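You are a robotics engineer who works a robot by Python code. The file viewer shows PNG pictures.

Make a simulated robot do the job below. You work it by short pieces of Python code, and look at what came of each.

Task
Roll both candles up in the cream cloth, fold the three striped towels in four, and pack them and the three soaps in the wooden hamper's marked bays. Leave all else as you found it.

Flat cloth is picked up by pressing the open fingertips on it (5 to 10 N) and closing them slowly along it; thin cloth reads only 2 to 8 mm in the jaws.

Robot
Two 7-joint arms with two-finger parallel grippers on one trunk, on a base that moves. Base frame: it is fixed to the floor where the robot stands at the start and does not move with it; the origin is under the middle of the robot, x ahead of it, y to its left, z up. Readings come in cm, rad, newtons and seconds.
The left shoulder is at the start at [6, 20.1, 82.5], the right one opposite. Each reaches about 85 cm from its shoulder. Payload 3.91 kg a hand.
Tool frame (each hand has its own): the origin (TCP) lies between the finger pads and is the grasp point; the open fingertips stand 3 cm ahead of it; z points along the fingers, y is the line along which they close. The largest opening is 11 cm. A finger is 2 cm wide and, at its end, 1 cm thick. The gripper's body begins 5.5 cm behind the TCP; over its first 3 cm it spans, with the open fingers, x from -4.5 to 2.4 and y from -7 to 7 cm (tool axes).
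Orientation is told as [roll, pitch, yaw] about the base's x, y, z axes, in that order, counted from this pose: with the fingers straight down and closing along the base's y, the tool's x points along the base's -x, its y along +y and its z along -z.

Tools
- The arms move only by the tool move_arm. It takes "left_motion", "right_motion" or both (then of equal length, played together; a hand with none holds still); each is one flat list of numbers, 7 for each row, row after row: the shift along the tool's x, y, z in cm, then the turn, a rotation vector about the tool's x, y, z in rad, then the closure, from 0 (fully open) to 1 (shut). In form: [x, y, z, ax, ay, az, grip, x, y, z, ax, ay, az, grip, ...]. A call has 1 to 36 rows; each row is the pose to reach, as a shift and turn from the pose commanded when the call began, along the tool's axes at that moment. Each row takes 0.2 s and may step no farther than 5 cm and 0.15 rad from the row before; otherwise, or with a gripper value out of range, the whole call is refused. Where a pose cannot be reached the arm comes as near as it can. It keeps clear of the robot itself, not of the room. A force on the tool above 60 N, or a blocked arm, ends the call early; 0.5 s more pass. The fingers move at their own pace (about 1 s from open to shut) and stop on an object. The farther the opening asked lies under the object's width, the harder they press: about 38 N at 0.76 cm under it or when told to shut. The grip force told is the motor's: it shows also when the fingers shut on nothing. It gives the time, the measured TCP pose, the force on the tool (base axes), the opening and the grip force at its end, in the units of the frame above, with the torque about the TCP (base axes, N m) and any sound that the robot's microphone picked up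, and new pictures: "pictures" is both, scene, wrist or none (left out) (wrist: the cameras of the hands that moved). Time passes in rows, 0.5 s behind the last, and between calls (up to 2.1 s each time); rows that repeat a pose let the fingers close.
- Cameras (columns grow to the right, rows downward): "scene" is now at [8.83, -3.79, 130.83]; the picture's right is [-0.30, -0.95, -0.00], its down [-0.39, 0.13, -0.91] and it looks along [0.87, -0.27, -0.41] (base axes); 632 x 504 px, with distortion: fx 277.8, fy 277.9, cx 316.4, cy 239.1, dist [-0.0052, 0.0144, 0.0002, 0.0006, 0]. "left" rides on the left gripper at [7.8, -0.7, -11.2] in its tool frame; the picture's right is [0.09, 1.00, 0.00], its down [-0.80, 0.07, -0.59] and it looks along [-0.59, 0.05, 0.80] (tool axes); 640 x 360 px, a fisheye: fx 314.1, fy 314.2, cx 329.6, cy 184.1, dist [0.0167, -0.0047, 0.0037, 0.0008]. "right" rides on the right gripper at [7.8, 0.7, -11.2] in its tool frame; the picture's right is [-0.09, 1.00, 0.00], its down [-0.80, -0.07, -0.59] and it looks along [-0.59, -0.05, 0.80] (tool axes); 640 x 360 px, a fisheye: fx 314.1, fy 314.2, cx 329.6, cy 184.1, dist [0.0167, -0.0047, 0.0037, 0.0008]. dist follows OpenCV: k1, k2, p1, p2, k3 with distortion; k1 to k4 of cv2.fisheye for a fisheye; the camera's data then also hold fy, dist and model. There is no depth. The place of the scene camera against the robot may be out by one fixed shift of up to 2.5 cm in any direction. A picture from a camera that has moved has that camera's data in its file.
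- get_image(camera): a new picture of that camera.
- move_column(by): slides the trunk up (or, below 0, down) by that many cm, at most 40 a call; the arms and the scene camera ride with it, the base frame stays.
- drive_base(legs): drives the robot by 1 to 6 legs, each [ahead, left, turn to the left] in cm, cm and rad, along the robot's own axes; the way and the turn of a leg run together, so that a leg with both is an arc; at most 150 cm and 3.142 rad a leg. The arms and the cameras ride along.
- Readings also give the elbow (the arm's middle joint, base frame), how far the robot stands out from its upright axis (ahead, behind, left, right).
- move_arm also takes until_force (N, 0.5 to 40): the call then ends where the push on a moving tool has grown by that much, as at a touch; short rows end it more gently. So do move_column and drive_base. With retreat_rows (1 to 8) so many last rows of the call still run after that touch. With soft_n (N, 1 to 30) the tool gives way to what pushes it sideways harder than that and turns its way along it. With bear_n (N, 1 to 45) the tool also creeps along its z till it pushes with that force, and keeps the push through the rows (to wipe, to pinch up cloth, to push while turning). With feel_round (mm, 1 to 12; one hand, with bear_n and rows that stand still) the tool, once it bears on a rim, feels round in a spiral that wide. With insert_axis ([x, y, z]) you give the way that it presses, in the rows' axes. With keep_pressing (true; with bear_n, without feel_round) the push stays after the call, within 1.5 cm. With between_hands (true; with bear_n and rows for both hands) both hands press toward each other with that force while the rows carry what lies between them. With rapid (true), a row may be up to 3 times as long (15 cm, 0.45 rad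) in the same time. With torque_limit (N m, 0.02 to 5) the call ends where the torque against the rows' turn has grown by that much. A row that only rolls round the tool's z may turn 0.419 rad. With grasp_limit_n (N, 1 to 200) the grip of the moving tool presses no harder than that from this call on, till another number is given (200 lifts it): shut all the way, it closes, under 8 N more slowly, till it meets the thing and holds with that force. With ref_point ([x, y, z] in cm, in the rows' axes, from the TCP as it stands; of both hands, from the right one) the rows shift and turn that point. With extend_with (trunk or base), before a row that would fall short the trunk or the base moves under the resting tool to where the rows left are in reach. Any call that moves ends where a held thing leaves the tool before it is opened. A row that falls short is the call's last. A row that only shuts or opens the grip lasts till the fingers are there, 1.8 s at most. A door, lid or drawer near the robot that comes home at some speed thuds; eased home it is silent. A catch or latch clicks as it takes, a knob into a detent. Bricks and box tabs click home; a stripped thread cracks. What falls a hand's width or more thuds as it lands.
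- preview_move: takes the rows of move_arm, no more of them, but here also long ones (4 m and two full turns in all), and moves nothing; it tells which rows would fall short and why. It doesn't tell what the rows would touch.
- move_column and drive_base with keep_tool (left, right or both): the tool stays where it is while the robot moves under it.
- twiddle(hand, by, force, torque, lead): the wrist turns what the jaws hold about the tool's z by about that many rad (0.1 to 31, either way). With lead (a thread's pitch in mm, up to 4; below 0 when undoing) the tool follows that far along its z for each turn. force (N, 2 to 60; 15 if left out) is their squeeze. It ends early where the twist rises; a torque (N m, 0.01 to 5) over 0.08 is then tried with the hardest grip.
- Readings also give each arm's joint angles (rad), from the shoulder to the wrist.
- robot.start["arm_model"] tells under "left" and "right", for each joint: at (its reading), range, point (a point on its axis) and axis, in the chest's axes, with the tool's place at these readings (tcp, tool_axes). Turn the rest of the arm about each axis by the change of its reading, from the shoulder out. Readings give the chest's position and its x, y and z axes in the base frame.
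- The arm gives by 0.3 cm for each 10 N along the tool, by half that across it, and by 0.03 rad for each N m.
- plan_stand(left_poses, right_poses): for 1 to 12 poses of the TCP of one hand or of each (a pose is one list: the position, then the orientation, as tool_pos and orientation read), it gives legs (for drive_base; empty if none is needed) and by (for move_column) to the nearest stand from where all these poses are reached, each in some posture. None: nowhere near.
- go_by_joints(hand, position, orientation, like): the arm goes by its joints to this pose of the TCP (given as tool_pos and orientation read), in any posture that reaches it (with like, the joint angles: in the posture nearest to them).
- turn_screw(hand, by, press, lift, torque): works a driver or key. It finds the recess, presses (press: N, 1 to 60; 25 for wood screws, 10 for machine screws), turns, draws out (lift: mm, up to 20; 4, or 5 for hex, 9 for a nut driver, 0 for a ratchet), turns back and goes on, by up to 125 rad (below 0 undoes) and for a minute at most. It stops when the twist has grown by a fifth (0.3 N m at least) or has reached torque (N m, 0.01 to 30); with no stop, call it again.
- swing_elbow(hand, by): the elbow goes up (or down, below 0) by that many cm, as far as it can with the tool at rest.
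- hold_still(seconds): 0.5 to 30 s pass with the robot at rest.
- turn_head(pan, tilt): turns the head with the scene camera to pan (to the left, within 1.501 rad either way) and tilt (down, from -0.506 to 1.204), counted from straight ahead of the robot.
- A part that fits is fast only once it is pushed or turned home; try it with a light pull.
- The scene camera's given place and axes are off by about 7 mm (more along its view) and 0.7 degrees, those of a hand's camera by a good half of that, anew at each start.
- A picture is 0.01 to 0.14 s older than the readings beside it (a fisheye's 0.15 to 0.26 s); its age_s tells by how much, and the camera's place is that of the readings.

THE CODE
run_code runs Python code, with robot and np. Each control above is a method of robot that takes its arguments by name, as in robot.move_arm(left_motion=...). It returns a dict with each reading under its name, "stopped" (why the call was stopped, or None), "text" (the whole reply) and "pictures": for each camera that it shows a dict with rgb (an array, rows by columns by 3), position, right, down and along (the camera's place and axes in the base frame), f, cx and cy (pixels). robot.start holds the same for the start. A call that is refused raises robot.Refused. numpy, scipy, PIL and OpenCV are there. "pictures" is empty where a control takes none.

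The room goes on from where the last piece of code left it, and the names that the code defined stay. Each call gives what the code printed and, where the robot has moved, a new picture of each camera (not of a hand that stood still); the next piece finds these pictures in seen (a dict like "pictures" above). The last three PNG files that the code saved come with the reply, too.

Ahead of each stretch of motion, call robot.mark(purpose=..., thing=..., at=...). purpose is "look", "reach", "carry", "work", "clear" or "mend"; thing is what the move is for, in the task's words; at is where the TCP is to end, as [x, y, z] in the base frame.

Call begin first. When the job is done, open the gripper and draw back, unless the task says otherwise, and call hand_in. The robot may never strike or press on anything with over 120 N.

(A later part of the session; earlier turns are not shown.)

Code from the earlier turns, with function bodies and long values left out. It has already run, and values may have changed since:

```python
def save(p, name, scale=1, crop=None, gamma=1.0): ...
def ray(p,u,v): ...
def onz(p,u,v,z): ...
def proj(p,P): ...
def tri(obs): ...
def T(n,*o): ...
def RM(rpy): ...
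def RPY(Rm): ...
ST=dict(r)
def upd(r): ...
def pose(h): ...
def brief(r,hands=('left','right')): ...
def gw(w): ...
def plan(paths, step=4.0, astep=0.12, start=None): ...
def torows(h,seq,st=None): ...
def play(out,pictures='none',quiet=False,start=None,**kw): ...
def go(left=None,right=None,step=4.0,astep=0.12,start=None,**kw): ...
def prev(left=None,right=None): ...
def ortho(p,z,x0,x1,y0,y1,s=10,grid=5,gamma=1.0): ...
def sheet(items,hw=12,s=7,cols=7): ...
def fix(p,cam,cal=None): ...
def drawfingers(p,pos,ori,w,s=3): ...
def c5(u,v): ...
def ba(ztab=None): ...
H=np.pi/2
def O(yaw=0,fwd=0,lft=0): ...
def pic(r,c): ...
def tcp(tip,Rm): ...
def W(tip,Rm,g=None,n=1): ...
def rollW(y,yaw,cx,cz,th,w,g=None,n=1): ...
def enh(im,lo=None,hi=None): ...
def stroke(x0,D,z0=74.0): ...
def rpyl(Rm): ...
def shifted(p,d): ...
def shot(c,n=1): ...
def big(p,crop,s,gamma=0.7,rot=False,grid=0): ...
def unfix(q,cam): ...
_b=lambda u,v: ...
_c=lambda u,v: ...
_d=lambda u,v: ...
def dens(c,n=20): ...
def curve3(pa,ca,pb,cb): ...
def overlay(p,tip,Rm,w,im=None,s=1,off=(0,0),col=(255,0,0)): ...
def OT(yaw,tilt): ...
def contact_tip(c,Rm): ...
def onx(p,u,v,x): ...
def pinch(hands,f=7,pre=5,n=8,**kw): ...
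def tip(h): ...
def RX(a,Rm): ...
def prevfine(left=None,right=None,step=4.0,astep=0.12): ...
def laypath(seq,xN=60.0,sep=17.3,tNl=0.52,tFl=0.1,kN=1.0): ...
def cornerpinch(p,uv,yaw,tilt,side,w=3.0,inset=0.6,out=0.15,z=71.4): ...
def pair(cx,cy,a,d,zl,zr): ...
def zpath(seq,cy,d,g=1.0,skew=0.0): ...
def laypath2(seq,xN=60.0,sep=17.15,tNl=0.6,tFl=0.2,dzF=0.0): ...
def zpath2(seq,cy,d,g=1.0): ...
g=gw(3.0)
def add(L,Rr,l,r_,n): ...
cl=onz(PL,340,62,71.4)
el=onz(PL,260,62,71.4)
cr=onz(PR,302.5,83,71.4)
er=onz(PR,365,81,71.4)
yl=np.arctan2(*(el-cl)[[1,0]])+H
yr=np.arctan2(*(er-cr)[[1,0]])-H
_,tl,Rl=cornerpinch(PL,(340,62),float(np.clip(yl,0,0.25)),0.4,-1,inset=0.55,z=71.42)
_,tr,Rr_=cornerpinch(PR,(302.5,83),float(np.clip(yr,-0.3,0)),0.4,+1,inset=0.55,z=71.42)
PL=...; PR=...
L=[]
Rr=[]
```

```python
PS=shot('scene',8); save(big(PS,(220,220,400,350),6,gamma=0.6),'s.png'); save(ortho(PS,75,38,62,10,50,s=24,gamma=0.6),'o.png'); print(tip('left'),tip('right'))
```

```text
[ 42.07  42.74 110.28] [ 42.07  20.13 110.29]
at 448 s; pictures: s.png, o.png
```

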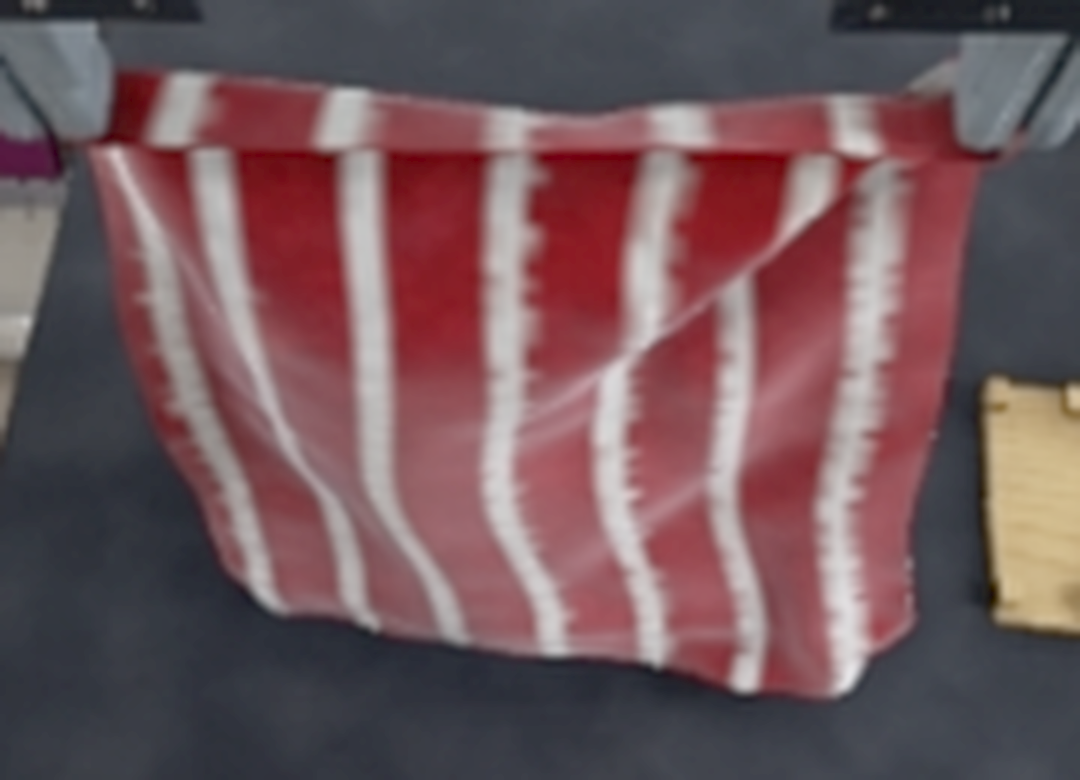

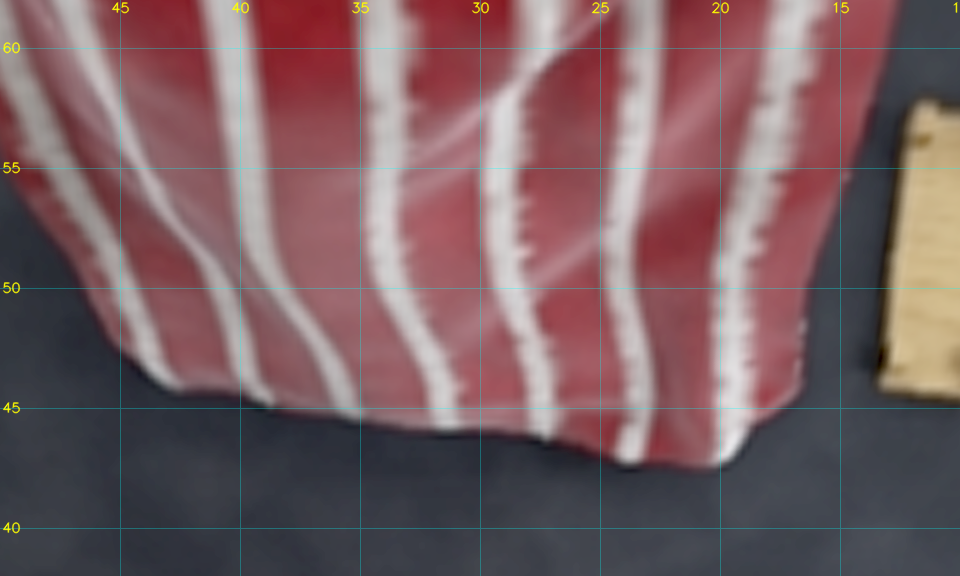

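```python
L,Rr=zpath([(41.5,108.5,0.3,2),(43,106.5,0.3,2),(46,104,0.27,3),(51,99.5,0.25,4),(59.5,92.5,0.22,5),(68,85.5,0.2,5),(74,82.5,0.2,3)],31.5,22.9)
if prevfine(L,Rr,step=3):
    r=go(L,Rr,step=3)
    PS=shot('scene',3); PL=shot('left',2); PR=shot('right',2); save(ortho(PS,71.4,35,85,5,55,s=18,gamma=0.7),'o.png')
```

```text
every row is in reach
left pos [73.46, 42.91, 85.47] ori [-0.004, -0.206, 0.002] F [-0.9, -2.6, -0.1] w 0.19 gf 37.7 elb [41.2, 51.9, 116.8]
right pos [73.4, 20.08, 85.38] ori [0.004, -0.197, 0.0] F [-0.1, 1.8, -0.8] w 0.22 gf 37.7 elb [39.8, 18.6, 116.5]
t 452.9 stopped None
["left joints allow a turn about the tool's z of: [3.665, -3.316]", "right joints allow a turn about the tool's z of: [3.316, -3.491]"]
at 453 s; pictures: scene, right, left, o.png
```

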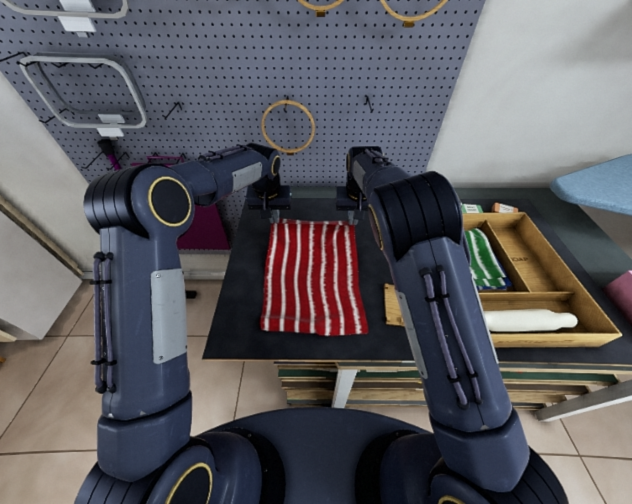

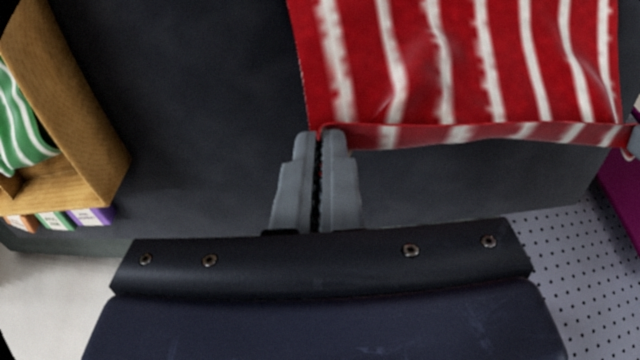

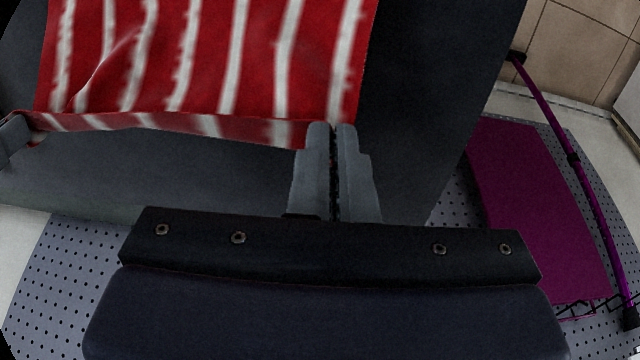

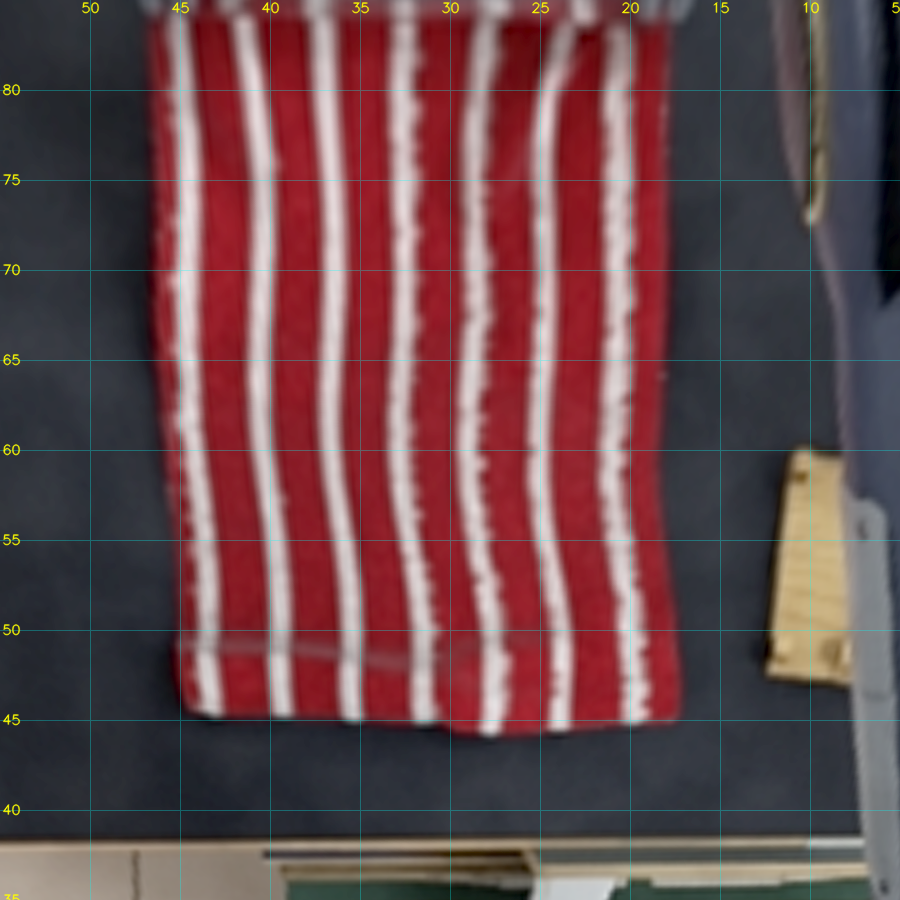

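```python
L,Rr=zpath([(64.5,81.5,0.22,4),(56,78.5,0.25,4),(51.2,76.2,0.28,3),(48.2,74.5,0.3,3)],31.0,22.7)
if prevfine(L,Rr,step=3):
    robot.mark(purpose="work",thing="red towel (first fold)",at=list(L[-1][0]))
    r=go(L,Rr,step=3)
    PS=shot('scene',3); PL=shot('left',3); PR=shot('right',3)
    a=ortho(PL,71.4,38,68,10,52,s=16,gamma=0.6); b=ortho(PR,71.4,38,68,10,52,s=16,gamma=0.7); c=ortho(PS,71.4,38,68,10,52,s=16,gamma=0.7)
    save(np.vstack([a,b,c]),'o.png')
```

```text
every row is in reach
left pos [47.27, 42.38, 77.5] ori [0.002, -0.295, 0.002] F [-0.5, -1.6, 0.2] w 0.19 gf 37.8 elb [29.6, 47.1, 125.8]
right pos [47.24, 19.59, 77.36] ori [-0.003, -0.3, 0.003] F [0.0, 1.3, -0.4] w 0.22 gf 37.9 elb [27.6, 19.1, 125.2]
t 456.3 stopped None
["left joints allow a turn about the tool's z of: [4.538, -3.84]", "right joints allow a turn about the tool's z of: [3.84, -4.538]"]
at 457 s; pictures: scene, right, left, o.png
```

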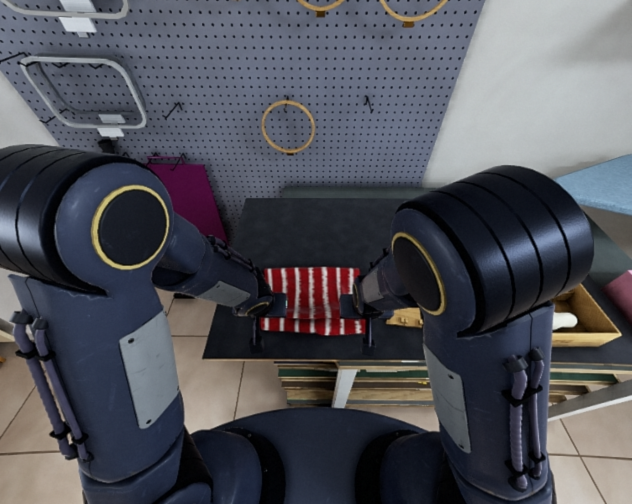

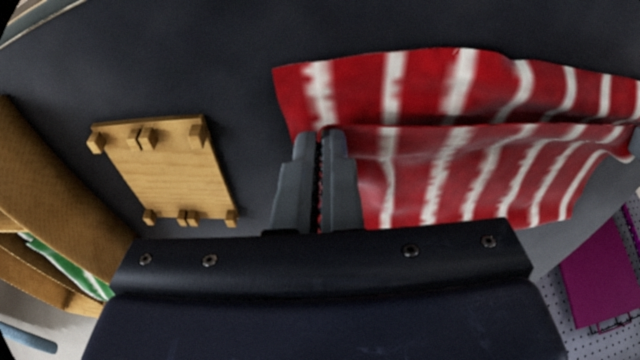

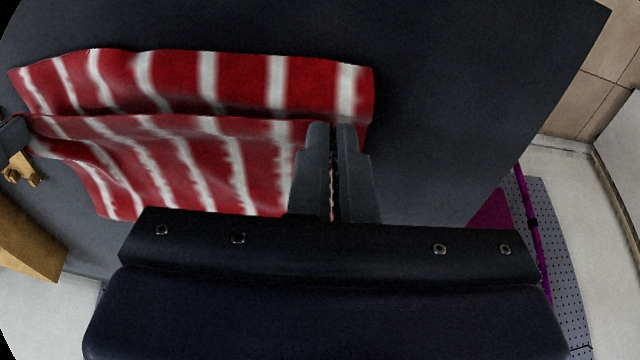

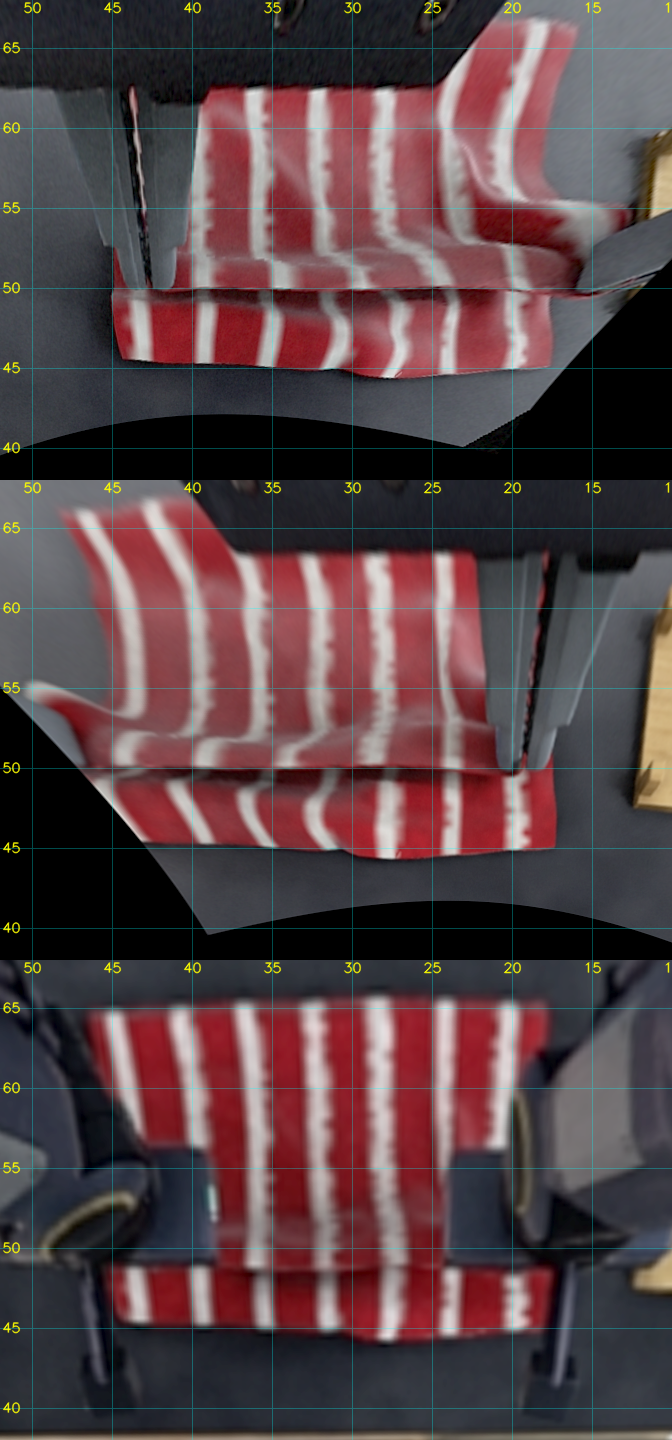

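```python
cy=30.85
L,Rr=zpath([(47.1,73.5,0.3,2),(47.5,72.35,0.3,3)],cy,22.8)
robot.mark(purpose="work",thing="red towel (first fold)",at=list(L[-1][0]))
r=go(L,Rr,step=3,quiet=True)
g=gw(3.2)
L=[W([47.5,cy+12.0,72.4],OT(0,0.3),g,5),W([47.5,cy+12.2,75],OT(0,0.3),g,3),W([44.5,41,81.5],OT(0,0.42),gw(4),3)]
Rr=[W([47.5,cy-12.0,72.4],OT(0,0.3),g,5),W([47.5,cy-12.2,75],OT(0,0.3),g,3),W([50,17.5,82],OT(0,0.3),gw(4),3)]
robot.mark(purpose="clear",thing="red towel",at=list(L[-1][0]))
r=go(L,Rr,step=3)
PS=shot('scene',3); PL=shot('left',3); PR=shot('right',3)
a=ortho(PL,71.6,38,68,10,52,s=16,gamma=0.6); b=ortho(PR,71.6,38,68,10,52,s=16,gamma=0.7); c=ortho(PS,71.6,38,68,10,52,s=16,gamma=0.7)
save(np.vstack([a,b,c]),'o.png'); save(big(PL,(45,10,425,210),3.5,gamma=0.6,grid=20),'l.png')
```

```text
left pos [43.28, 40.95, 84.22] ori [0.003, -0.421, -0.002] F [-0.7, -0.3, 0.3] w 4.02 gf 0.0 elb [19.8, 50.0, 128.8]
right pos [49.12, 17.4, 84.85] ori [0.005, -0.297, -0.004] F [0.0, -0.1, -0.5] w 4.02 gf 0.0 elb [22.3, 15.4, 127.8]
t 460.7 stopped None
["left joints allow a turn about the tool's z of: [4.538, -3.491]", "right joints allow a turn about the tool's z of: [3.84, -4.014]"]
at 461 s; pictures: scene, right, left, o.png, l.png
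```

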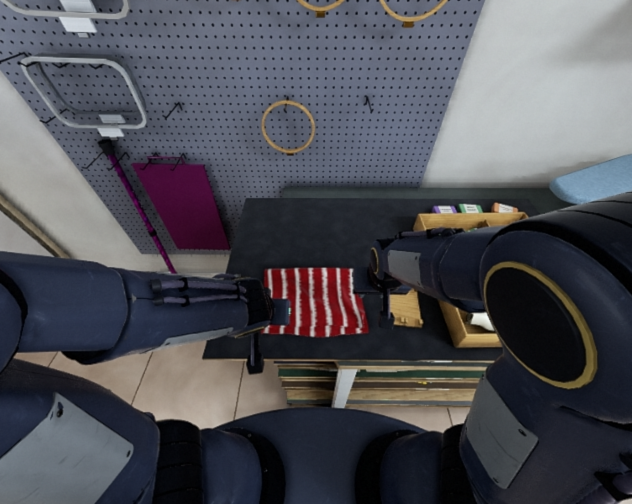

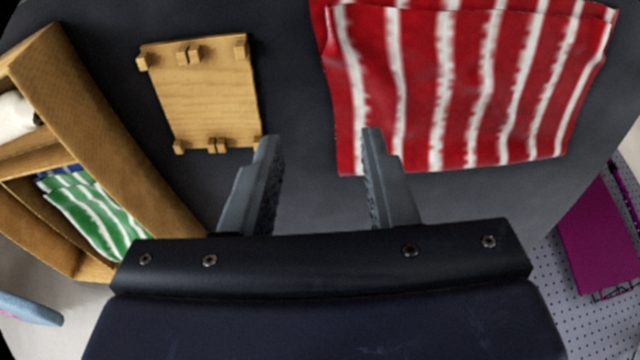

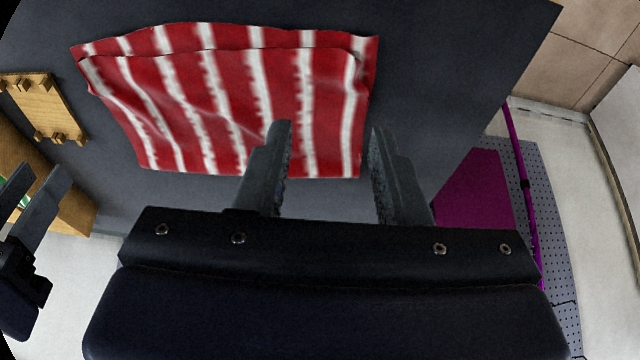

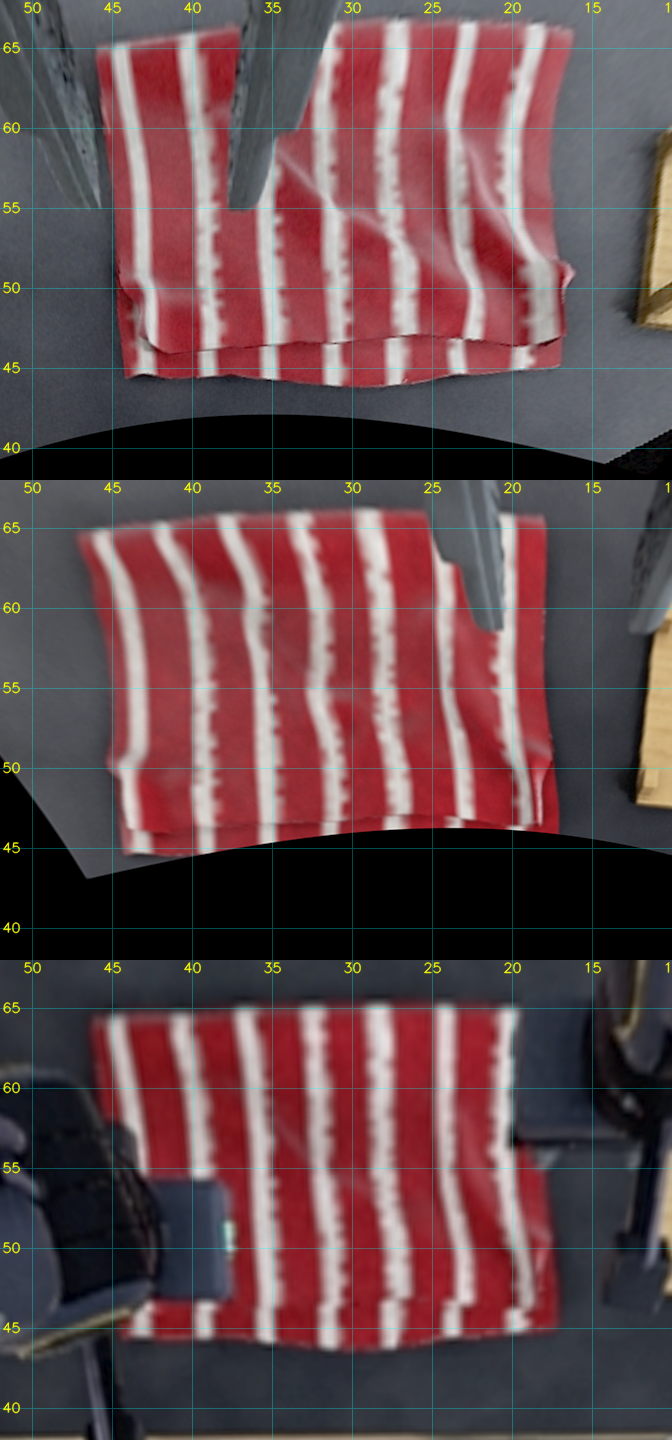

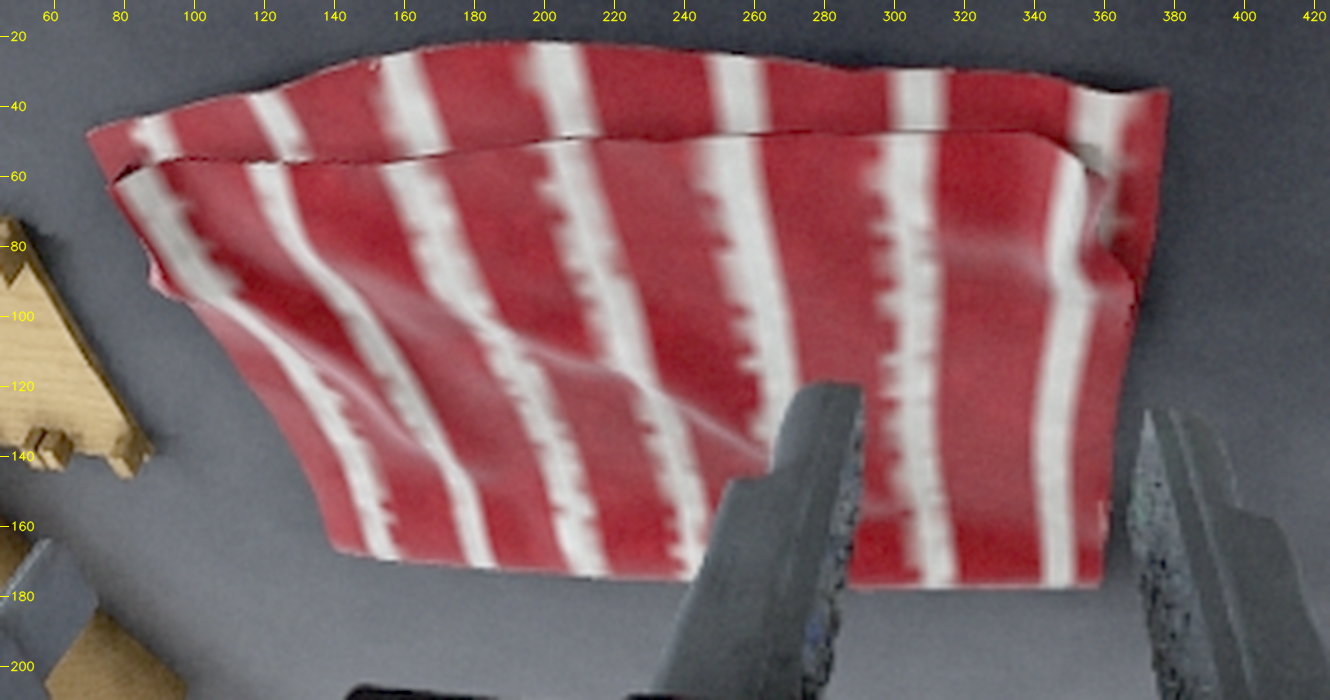

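```python
RN=OT(0.05,0.55); RF=OT(0.05,0.25)
cN=np.array([46.0,30.75,71.45]); cF=np.array([62.9,31.9,71.75])
tN=contact_tip(cN,RN); tF=contact_tip(cF,RF); print(tN,tF)
L=[W([44.5,37.5,80],OT(0.02,0.5),gw(4.5)),W(tN-RN[:,2]*3.5,RN,gw(5))]
Rr=[W([59.5,24,81],RF,gw(4.5)),W(tF-RF[:,2]*3.5,RF,gw(5))]
if prevfine(L+[W(tN,RN)],Rr+[W(tF,RF)],step=3):
    robot.mark(purpose="reach",thing="red towel (middle line, for the second fold)",at=list(tcp(tN,RN)))
    r=go(L,Rr,step=3)
    PL=shot('left',3); PR=shot('right',3)
    im=big(PL,(100,20,560,230),2.6,grid=20,gamma=0.6); overlay(PL,tN,RN,5.0,im,2.6,(100,20),col=(0,255,0)); save(im,'l.png')
    im=big(PR,(100,20,560,230),2.6,grid=20); overlay(PR,tF,RF,5.0,im,2.6,(100,20),col=(0,255,0)); save(im,'r.png')
```

```text
[46.85 30.79 71.97] [63.87 31.95 72.  ]
left hand would fall short: row 9, 10 (row 9: the arm would meet the other arm; short by 1.3 cm and 0.0 rad; another posture of the arm reaches the last pose; with extend_with the robot looks for a place from which the rows are in reach)
at 461 s; pictures: scene
```

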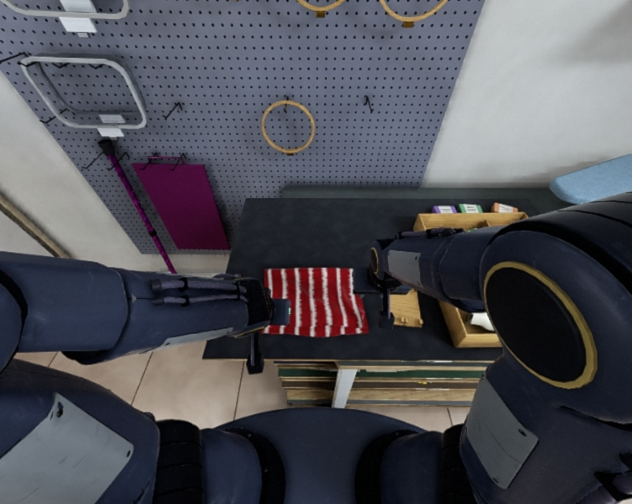

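```python
done=False
for tn,tf,xn in[(0.6,0.2,45.9),(0.62,0.15,45.8),(0.66,0.12,45.7),(0.6,0.3,45.8),(0.7,0.2,45.7)]:
    RN=OT(0.05,tn); RF=OT(0.05,tf)
    cN=np.array([xn,30.75,71.45]); cF=np.array([62.9,31.9,71.75])
    tN=contact_tip(cN,RN); tF=contact_tip(cF,RF)
    L=[W([44,38.5,80],OT(0.02,0.53),gw(4.5)),W(tN-RN[:,2]*3.5,RN,gw(5))]
    Rr=[W([60,24,81],RF,gw(4.5)),W(tF-RF[:,2]*3.5,RF,gw(5))]
    print(tn,tf)
    if prevfine(L+[W(tN+[0.3,0,0],RN)],Rr+[W(tF+[0.3,0,0],RF)],step=3): done=True; break
```

```text
0.6 0.2
every row is in reach
at 461 s; pictures: scene
```

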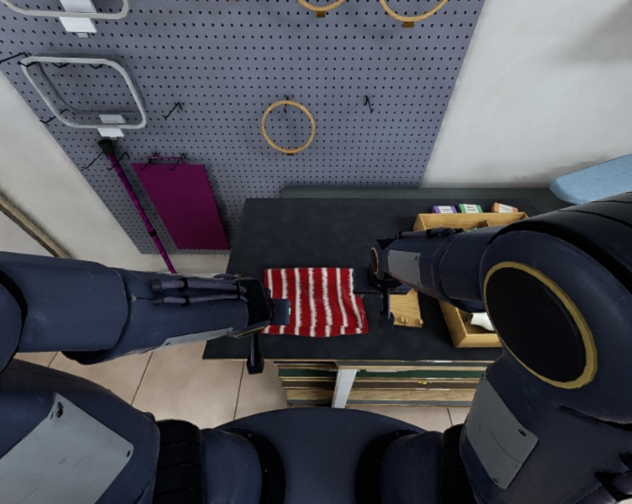

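```python
robot.mark(purpose="reach",thing="red towel (middle line, for the second fold)",at=list(tcp(tN,RN)))
r=go(L,Rr,step=3)
PL=shot('left',3); PR=shot('right',3)
im=big(PL,(100,20,560,230),2.6,grid=20,gamma=0.6); overlay(PL,tN,RN,5.0,im,2.6,(100,20),col=(0,255,0)); save(im,'l.png')
im=big(PR,(100,20,560,230),2.6,grid=20); overlay(PR,tF,RF,5.0,im,2.6,(100,20),col=(0,255,0)); save(im,'r.png')
```

```text
left pos [43.01, 30.66, 77.38] ori [0.004, -0.6, 0.045] F [-0.9, -0.4, 0.6] w 4.91 gf 0.1 elb [15.6, 27.7, 121.2]
right pos [62.54, 31.9, 78.34] ori [-0.003, -0.201, 0.051] F [-0.2, -0.2, -0.4] w 4.91 gf 0.0 elb [34.1, 26.4, 117.5]
t 464.7 stopped None
["left joints allow a turn about the tool's z of: [0.0, -3.491]", "right joints allow a turn about the tool's z of: [0.175, -4.014]"]
at 465 s; pictures: scene, right, left, l.png, r.png
```

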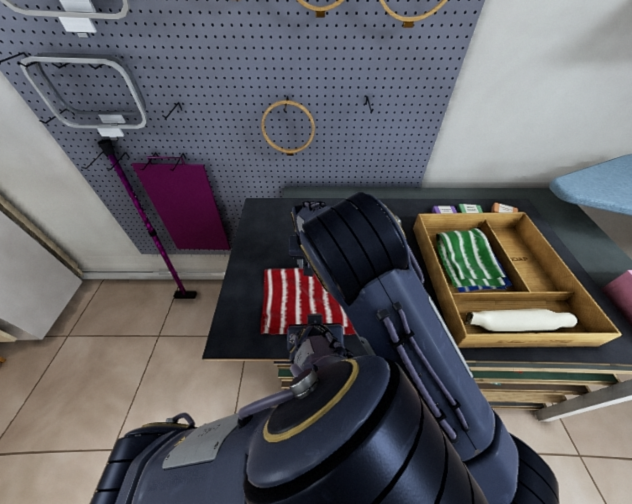

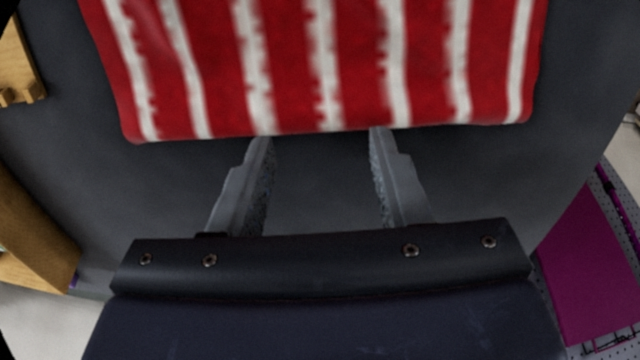

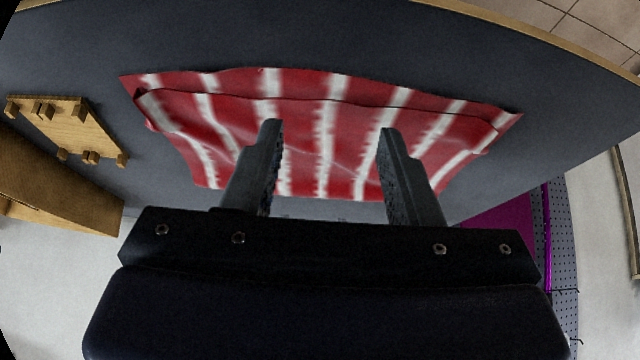

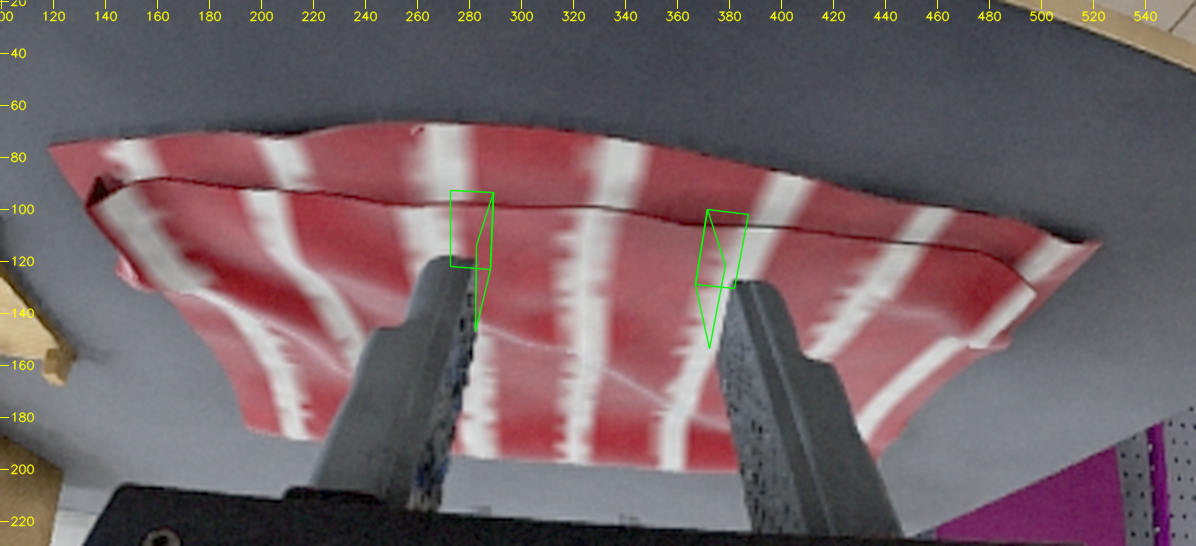

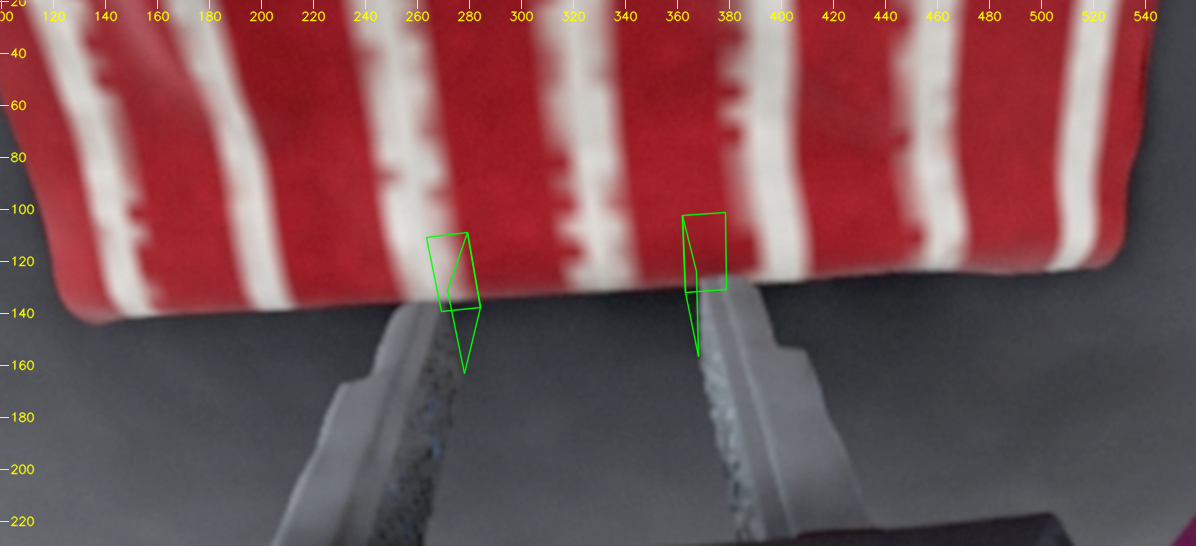

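```python
F=tri([(PR,329,131),(PL,320,198)]); print(F)
e1=onz(PL,281,98,71.65); e2=onz(PL,379,106.5,71.65); print(e1,e2)
xe=(e1[0]+e2[0])/2
cN=np.array([xe-0.55,30.75,71.45]); cF=np.array([F[0][0]-1.65,31.9,71.75]); print(cN,cF)
tN=contact_tip(cN,RN); tF=contact_tip(cF,RF)
L=[W(tN+[-0.15,0,0.9],RN,gw(5),2),W(tN+[-0.05,0,0.05],RN,gw(5),2)]; Rr=[W(tF+[-0.1,0,0.9],RF,gw(5),2),W(tF+[0,0,0.05],RF,gw(5),2)]
if prevfine(L,Rr):
    r=go(L,Rr,step=3)
    robot.mark(purpose="work",thing="red towel (pinch the middle line)",at=list(tcp(tN,RN)))
    r=pinch(['left','right'],f=7,pre=4,n=9)
    PL=shot('left',3); PR=shot('right',3)
    save(big(PL,(130,40,530,230),3,gamma=0.6),'l.png'); save(big(PR,(120,0,520,230),3),'r.png')
```

```text
(array([64.33, 32.15, 72.52]), [0.21, 0.21])
[46.28 27.78 71.65] [46.06 33.79 71.65]
[45.62 30.75 71.45] [62.68 31.9  71.75]
every row is in reach
left pos [44.7, 30.7, 74.55] ori [-0.007, -0.599, 0.061] F [-0.8, -0.2, 0.6] w 4.91 gf 0.0 elb [32.5, 37.8, 121.8]
right pos [63.12, 31.93, 74.95] ori [-0.003, -0.202, 0.051] F [-0.2, -0.2, -0.2] w 4.91 gf 0.1 elb [35.7, 26.9, 115.5]
t 467.7 stopped None
["left joints allow a turn about the tool's z of: [0.0, -4.189]", "right joints allow a turn about the tool's z of: [0.0, -4.014]"]
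left pos [45.11, 30.7, 74.39] ori [-0.005, -0.602, 0.054] F [-2.3, -0.8, 5.9] w 0.27 gf 37.9 elb [32.8, 37.7, 121.6]
right pos [63.47, 31.97, 74.6] ori [0.005, -0.208, 0.052] F [-1.5, 0.6, 7.7] w 0.84 gf 14.8 elb [36.2, 26.7, 115.2]
t 476.8 stopped None
["left joints allow a turn about the tool's z of: [0.0, -4.189]", "right joints allow a turn about the tool's z of: [0.0, -4.014]"]
at 477 s; pictures: scene, right, left, l.png, r.png
```

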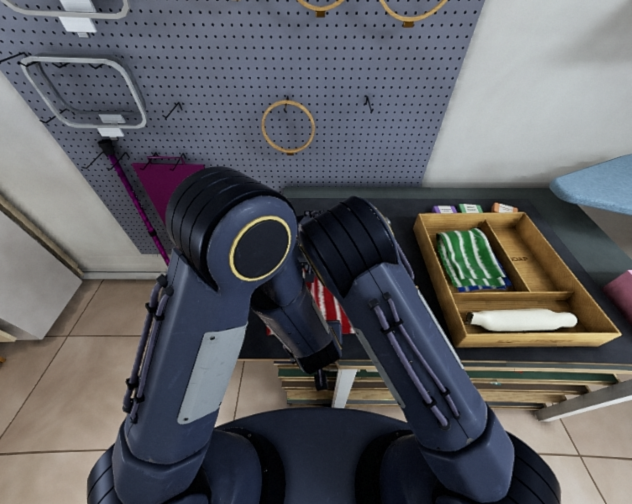

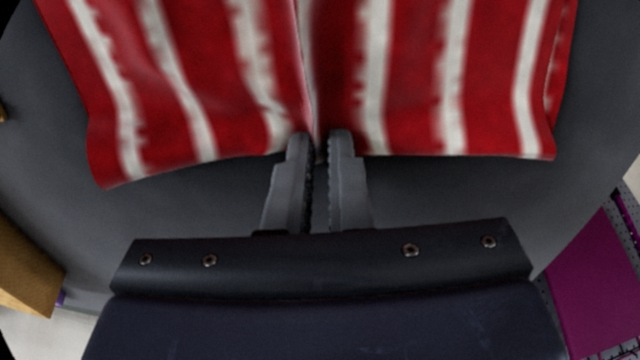

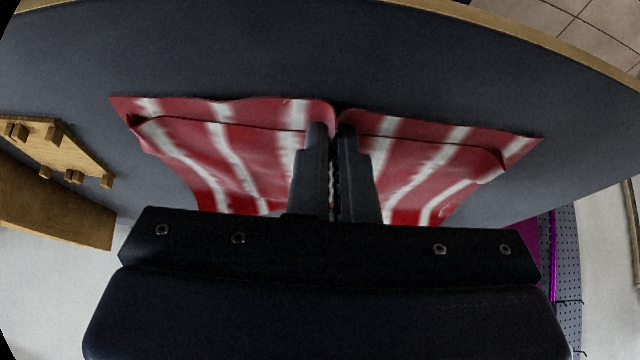

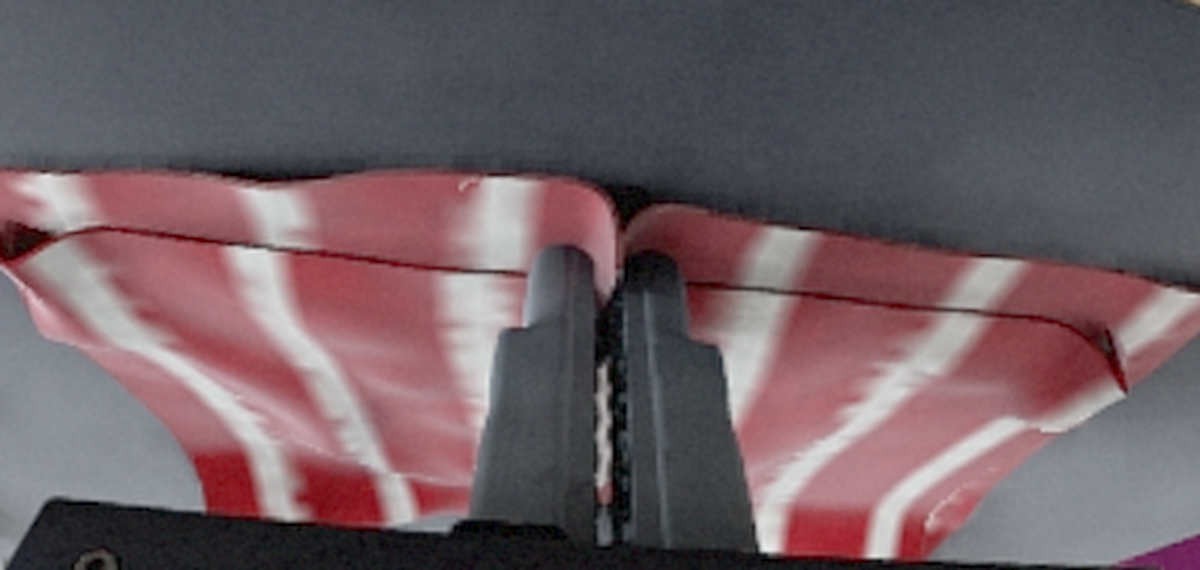

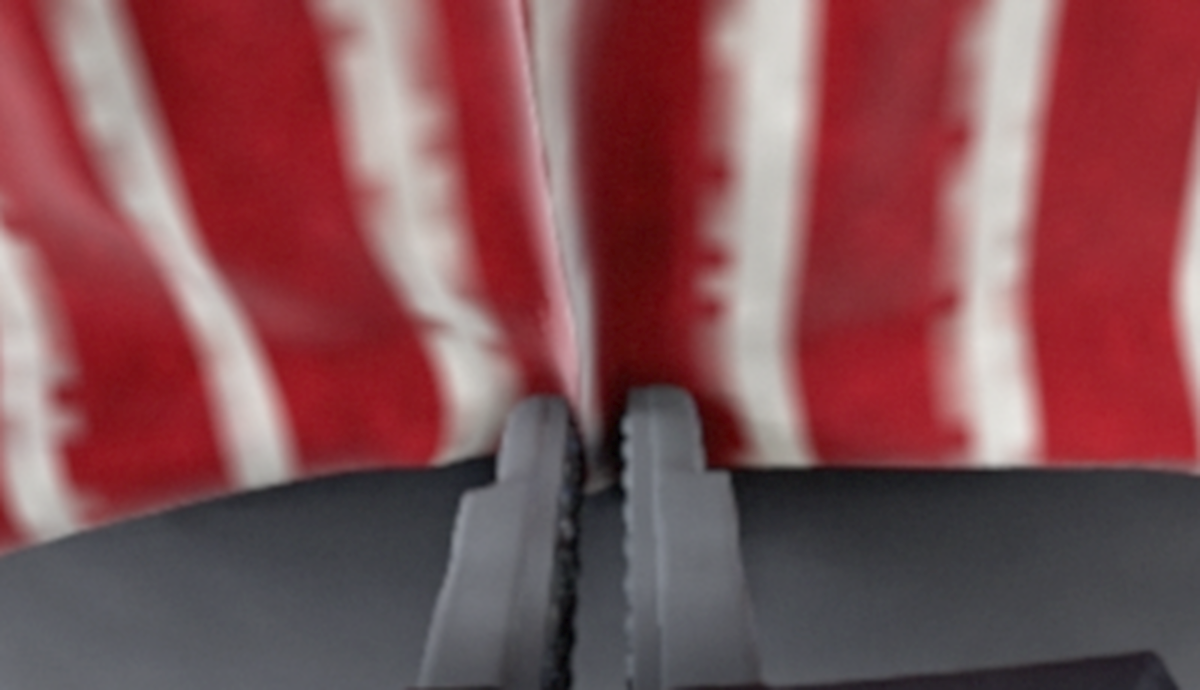

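```python
a=tip('left'); b=tip('right'); print(a,b); sep=np.linalg.norm((b-a)[:2])-0.15; print(sep)
L=[W(a+[0.5,0,3],RN,1.0,3),W([51,31,82],OT(0.04,0.62),1.0,4),W([60.3,31.5,90.5],OT(0.033,0.64),1.0,6)]
Rr=[W(b+[0.4,0,3],RF,1.0,3),W([51+sep,31.9,82],OT(0.04,0.2),1.0,4),W([60.3+sep,32.05,90.5],OT(0.033,0.2),1.0,6)]
if prevfine(L,Rr,step=3):
    robot.mark(purpose="work",thing="red towel (second fold)",at=list(L[-1][0]))
    r=go(L,Rr,step=3)
    PS=shot('scene',2); PL=shot('left',3); PR=shot('right',3)
    save(big(PL,(130,0,530,230),3,gamma=0.6),'l.png'); save(big(PR,(120,0,520,230),3),'r.png')
```

```text
[46.81 30.78 71.92] [64.09 32.02 71.66]
17.17516244122666
left hand would fall short: row 11, 12 (row 11: the arm would meet the other arm; short by 0.5 cm and 0.0 rad; the last pose is in reach with the trunk moved by -20.0 cm; with extend_with the robot looks for a place from which the rows are in reach)
at 477 s; pictures: scene
```

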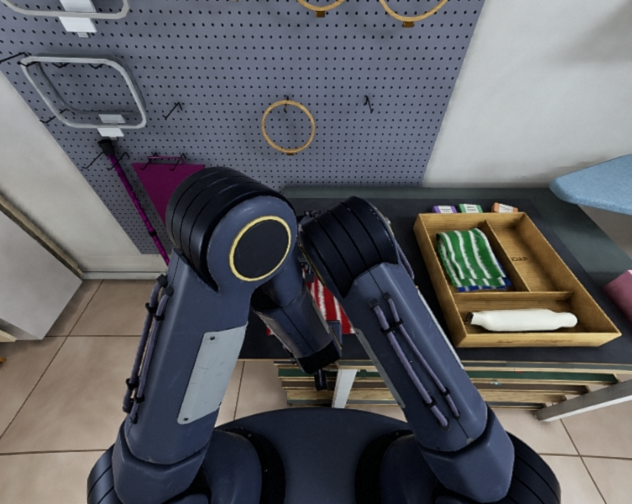

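```python
done=False
for tn,tf,rl,rr,yy in[(0.7,0.2,0,0,31.5),(0.66,0.2,-0.1,0.1,31.5),(0.7,0.2,-0.1,0.1,30),(0.75,0.2,0,0.1,31.5)]:
    L=[W(a+[0.5,0,3],RN,1.0,3),W([51,31,82],RX(rl*0.6,OT(0.04,(0.6+2*tn)/3)),1.0,4),W([60.3,yy,90.5],RX(rl,OT(0.033,tn)),1.0,6)]
    Rr=[W(b+[0.4,0,3],RF,1.0,3),W([51+sep,31.9,82],RX(rr*0.6,OT(0.04,tf)),1.0,4),W([60.3+sep,yy+0.55,90.5],RX(rr,OT(0.033,tf)),1.0,6)]
    print(tn,tf,rl,rr,yy)
    if prevfine(L,Rr,step=3): done=True; break
if done:
    robot.mark(purpose="work",thing="red towel (second fold)",at=list(L[-1][0]))
    r=go(L,Rr,step=3)
    PS=shot('scene',2); PL=shot('left',3); PR=shot('right',3)
    save(big(PL,(130,0,530,230),3,gamma=0.6),'l.png'); save(big(PR,(120,0,520,230),3),'r.png')
```

```text
0.7 0.2 0 0 31.5
left hand would fall short: row 12, 13 (row 12: the arm would meet the other arm; short by 2.1 cm and 0.0 rad; the last pose is in reach with the trunk moved by 15.0 cm; with extend_with the robot looks for a place from which the rows are in reach)
0.66 0.2 -0.1 0.1 31.5
every row is in reach
left pos [58.61, 31.74, 92.66] ori [-0.12, -0.651, 0.113] F [-0.4, -0.2, 0.3] w 0.27 gf 38.0 elb [27.6, 50.9, 126.6]
right pos [77.03, 31.79, 93.08] ori [0.098, -0.196, 0.012] F [-0.2, 0.1, -0.6] w 0.19 gf 37.8 elb [43.0, 21.0, 110.6]
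t 479.9 stopped None
["left joints allow a turn about the tool's z of: [1.396, -1.92]", "right joints allow a turn about the tool's z of: [2.793, -3.316]"]
at 480 s; pictures: scene, right, left, l.png, r.png
```

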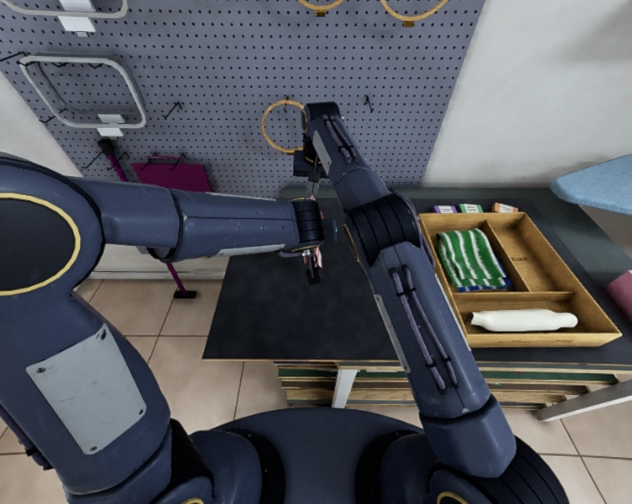

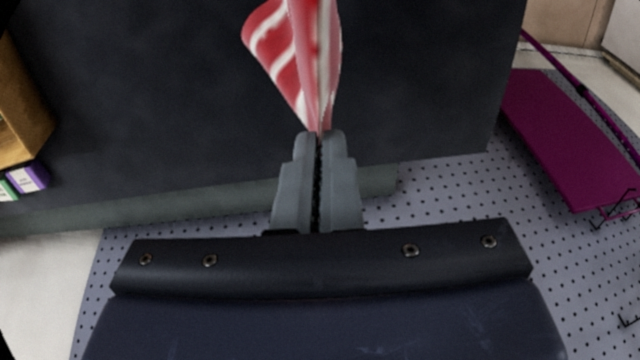

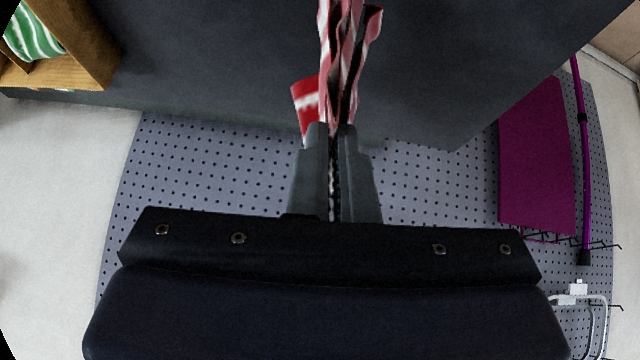

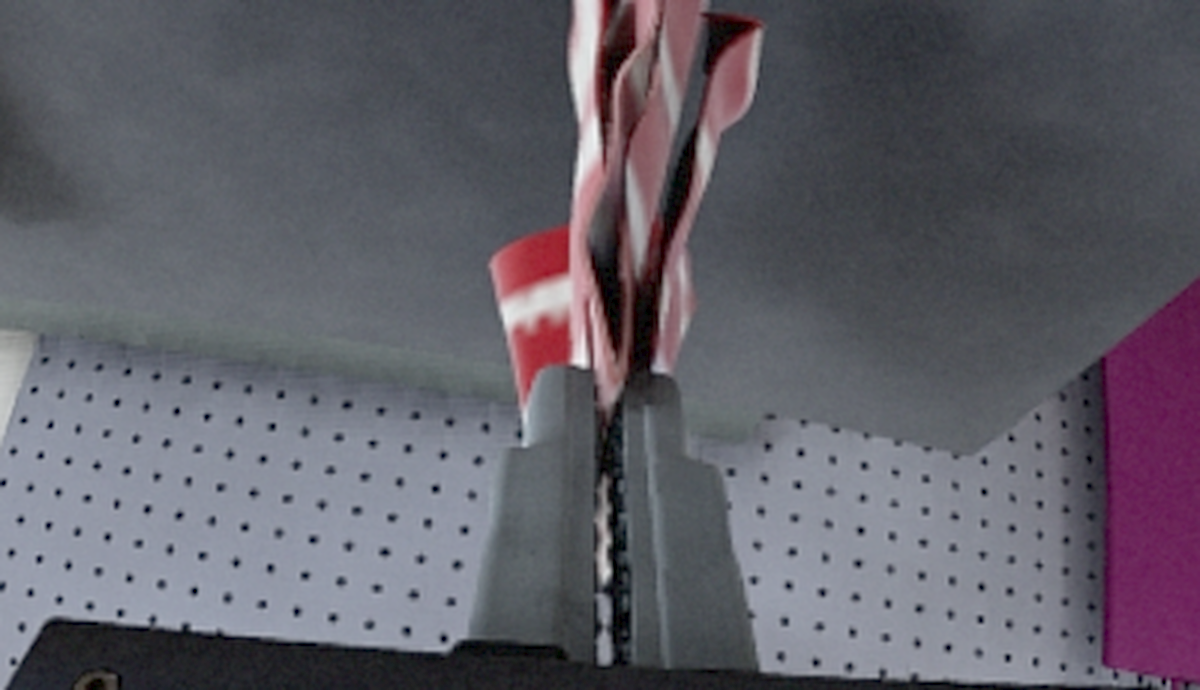

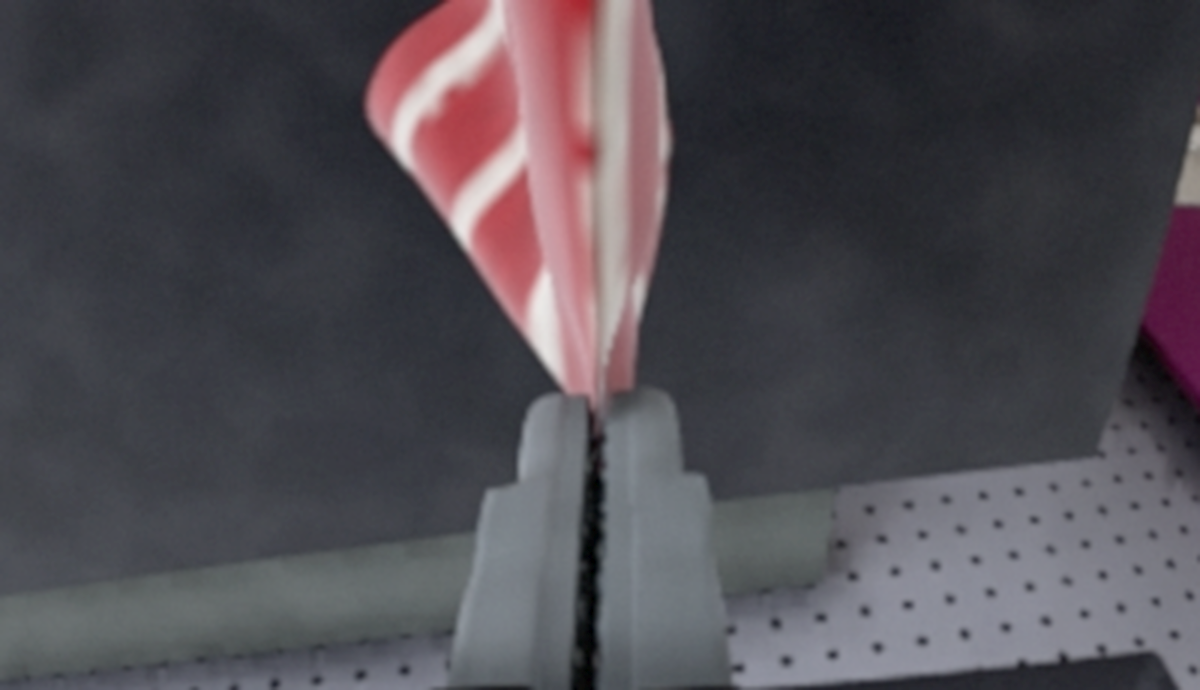

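```python
PSb=shot('scene',6)
robot.mark(purpose="carry",thing="red towel",at=[58.6,7.7,92.6])
r=upd(robot.drive_base(legs=[[-0.5,-24.3,0]]))
print(r['stopped'],ST['robot x, y, heading'],tip('left'),tip('right'))
PS=shot('scene',3); PL=shot('left',3); PR=shot('right',3)
a=ortho(PL,75,50,88,-32,8,s=14,gamma=0.6); b=ortho(PR,75,50,88,-32,8,s=14,gamma=0.7); c=ortho(PSb,75,50,88,-32,8,s=14,gamma=0.7)
save(np.hstack([a,b,c]),'o.png')
```

```text
None [8.6, 5.34, -0.001] [59.95  7.3  90.28] [77.13  7.73 90.12]
at 483 s; pictures: scene, right, left, o.png
```

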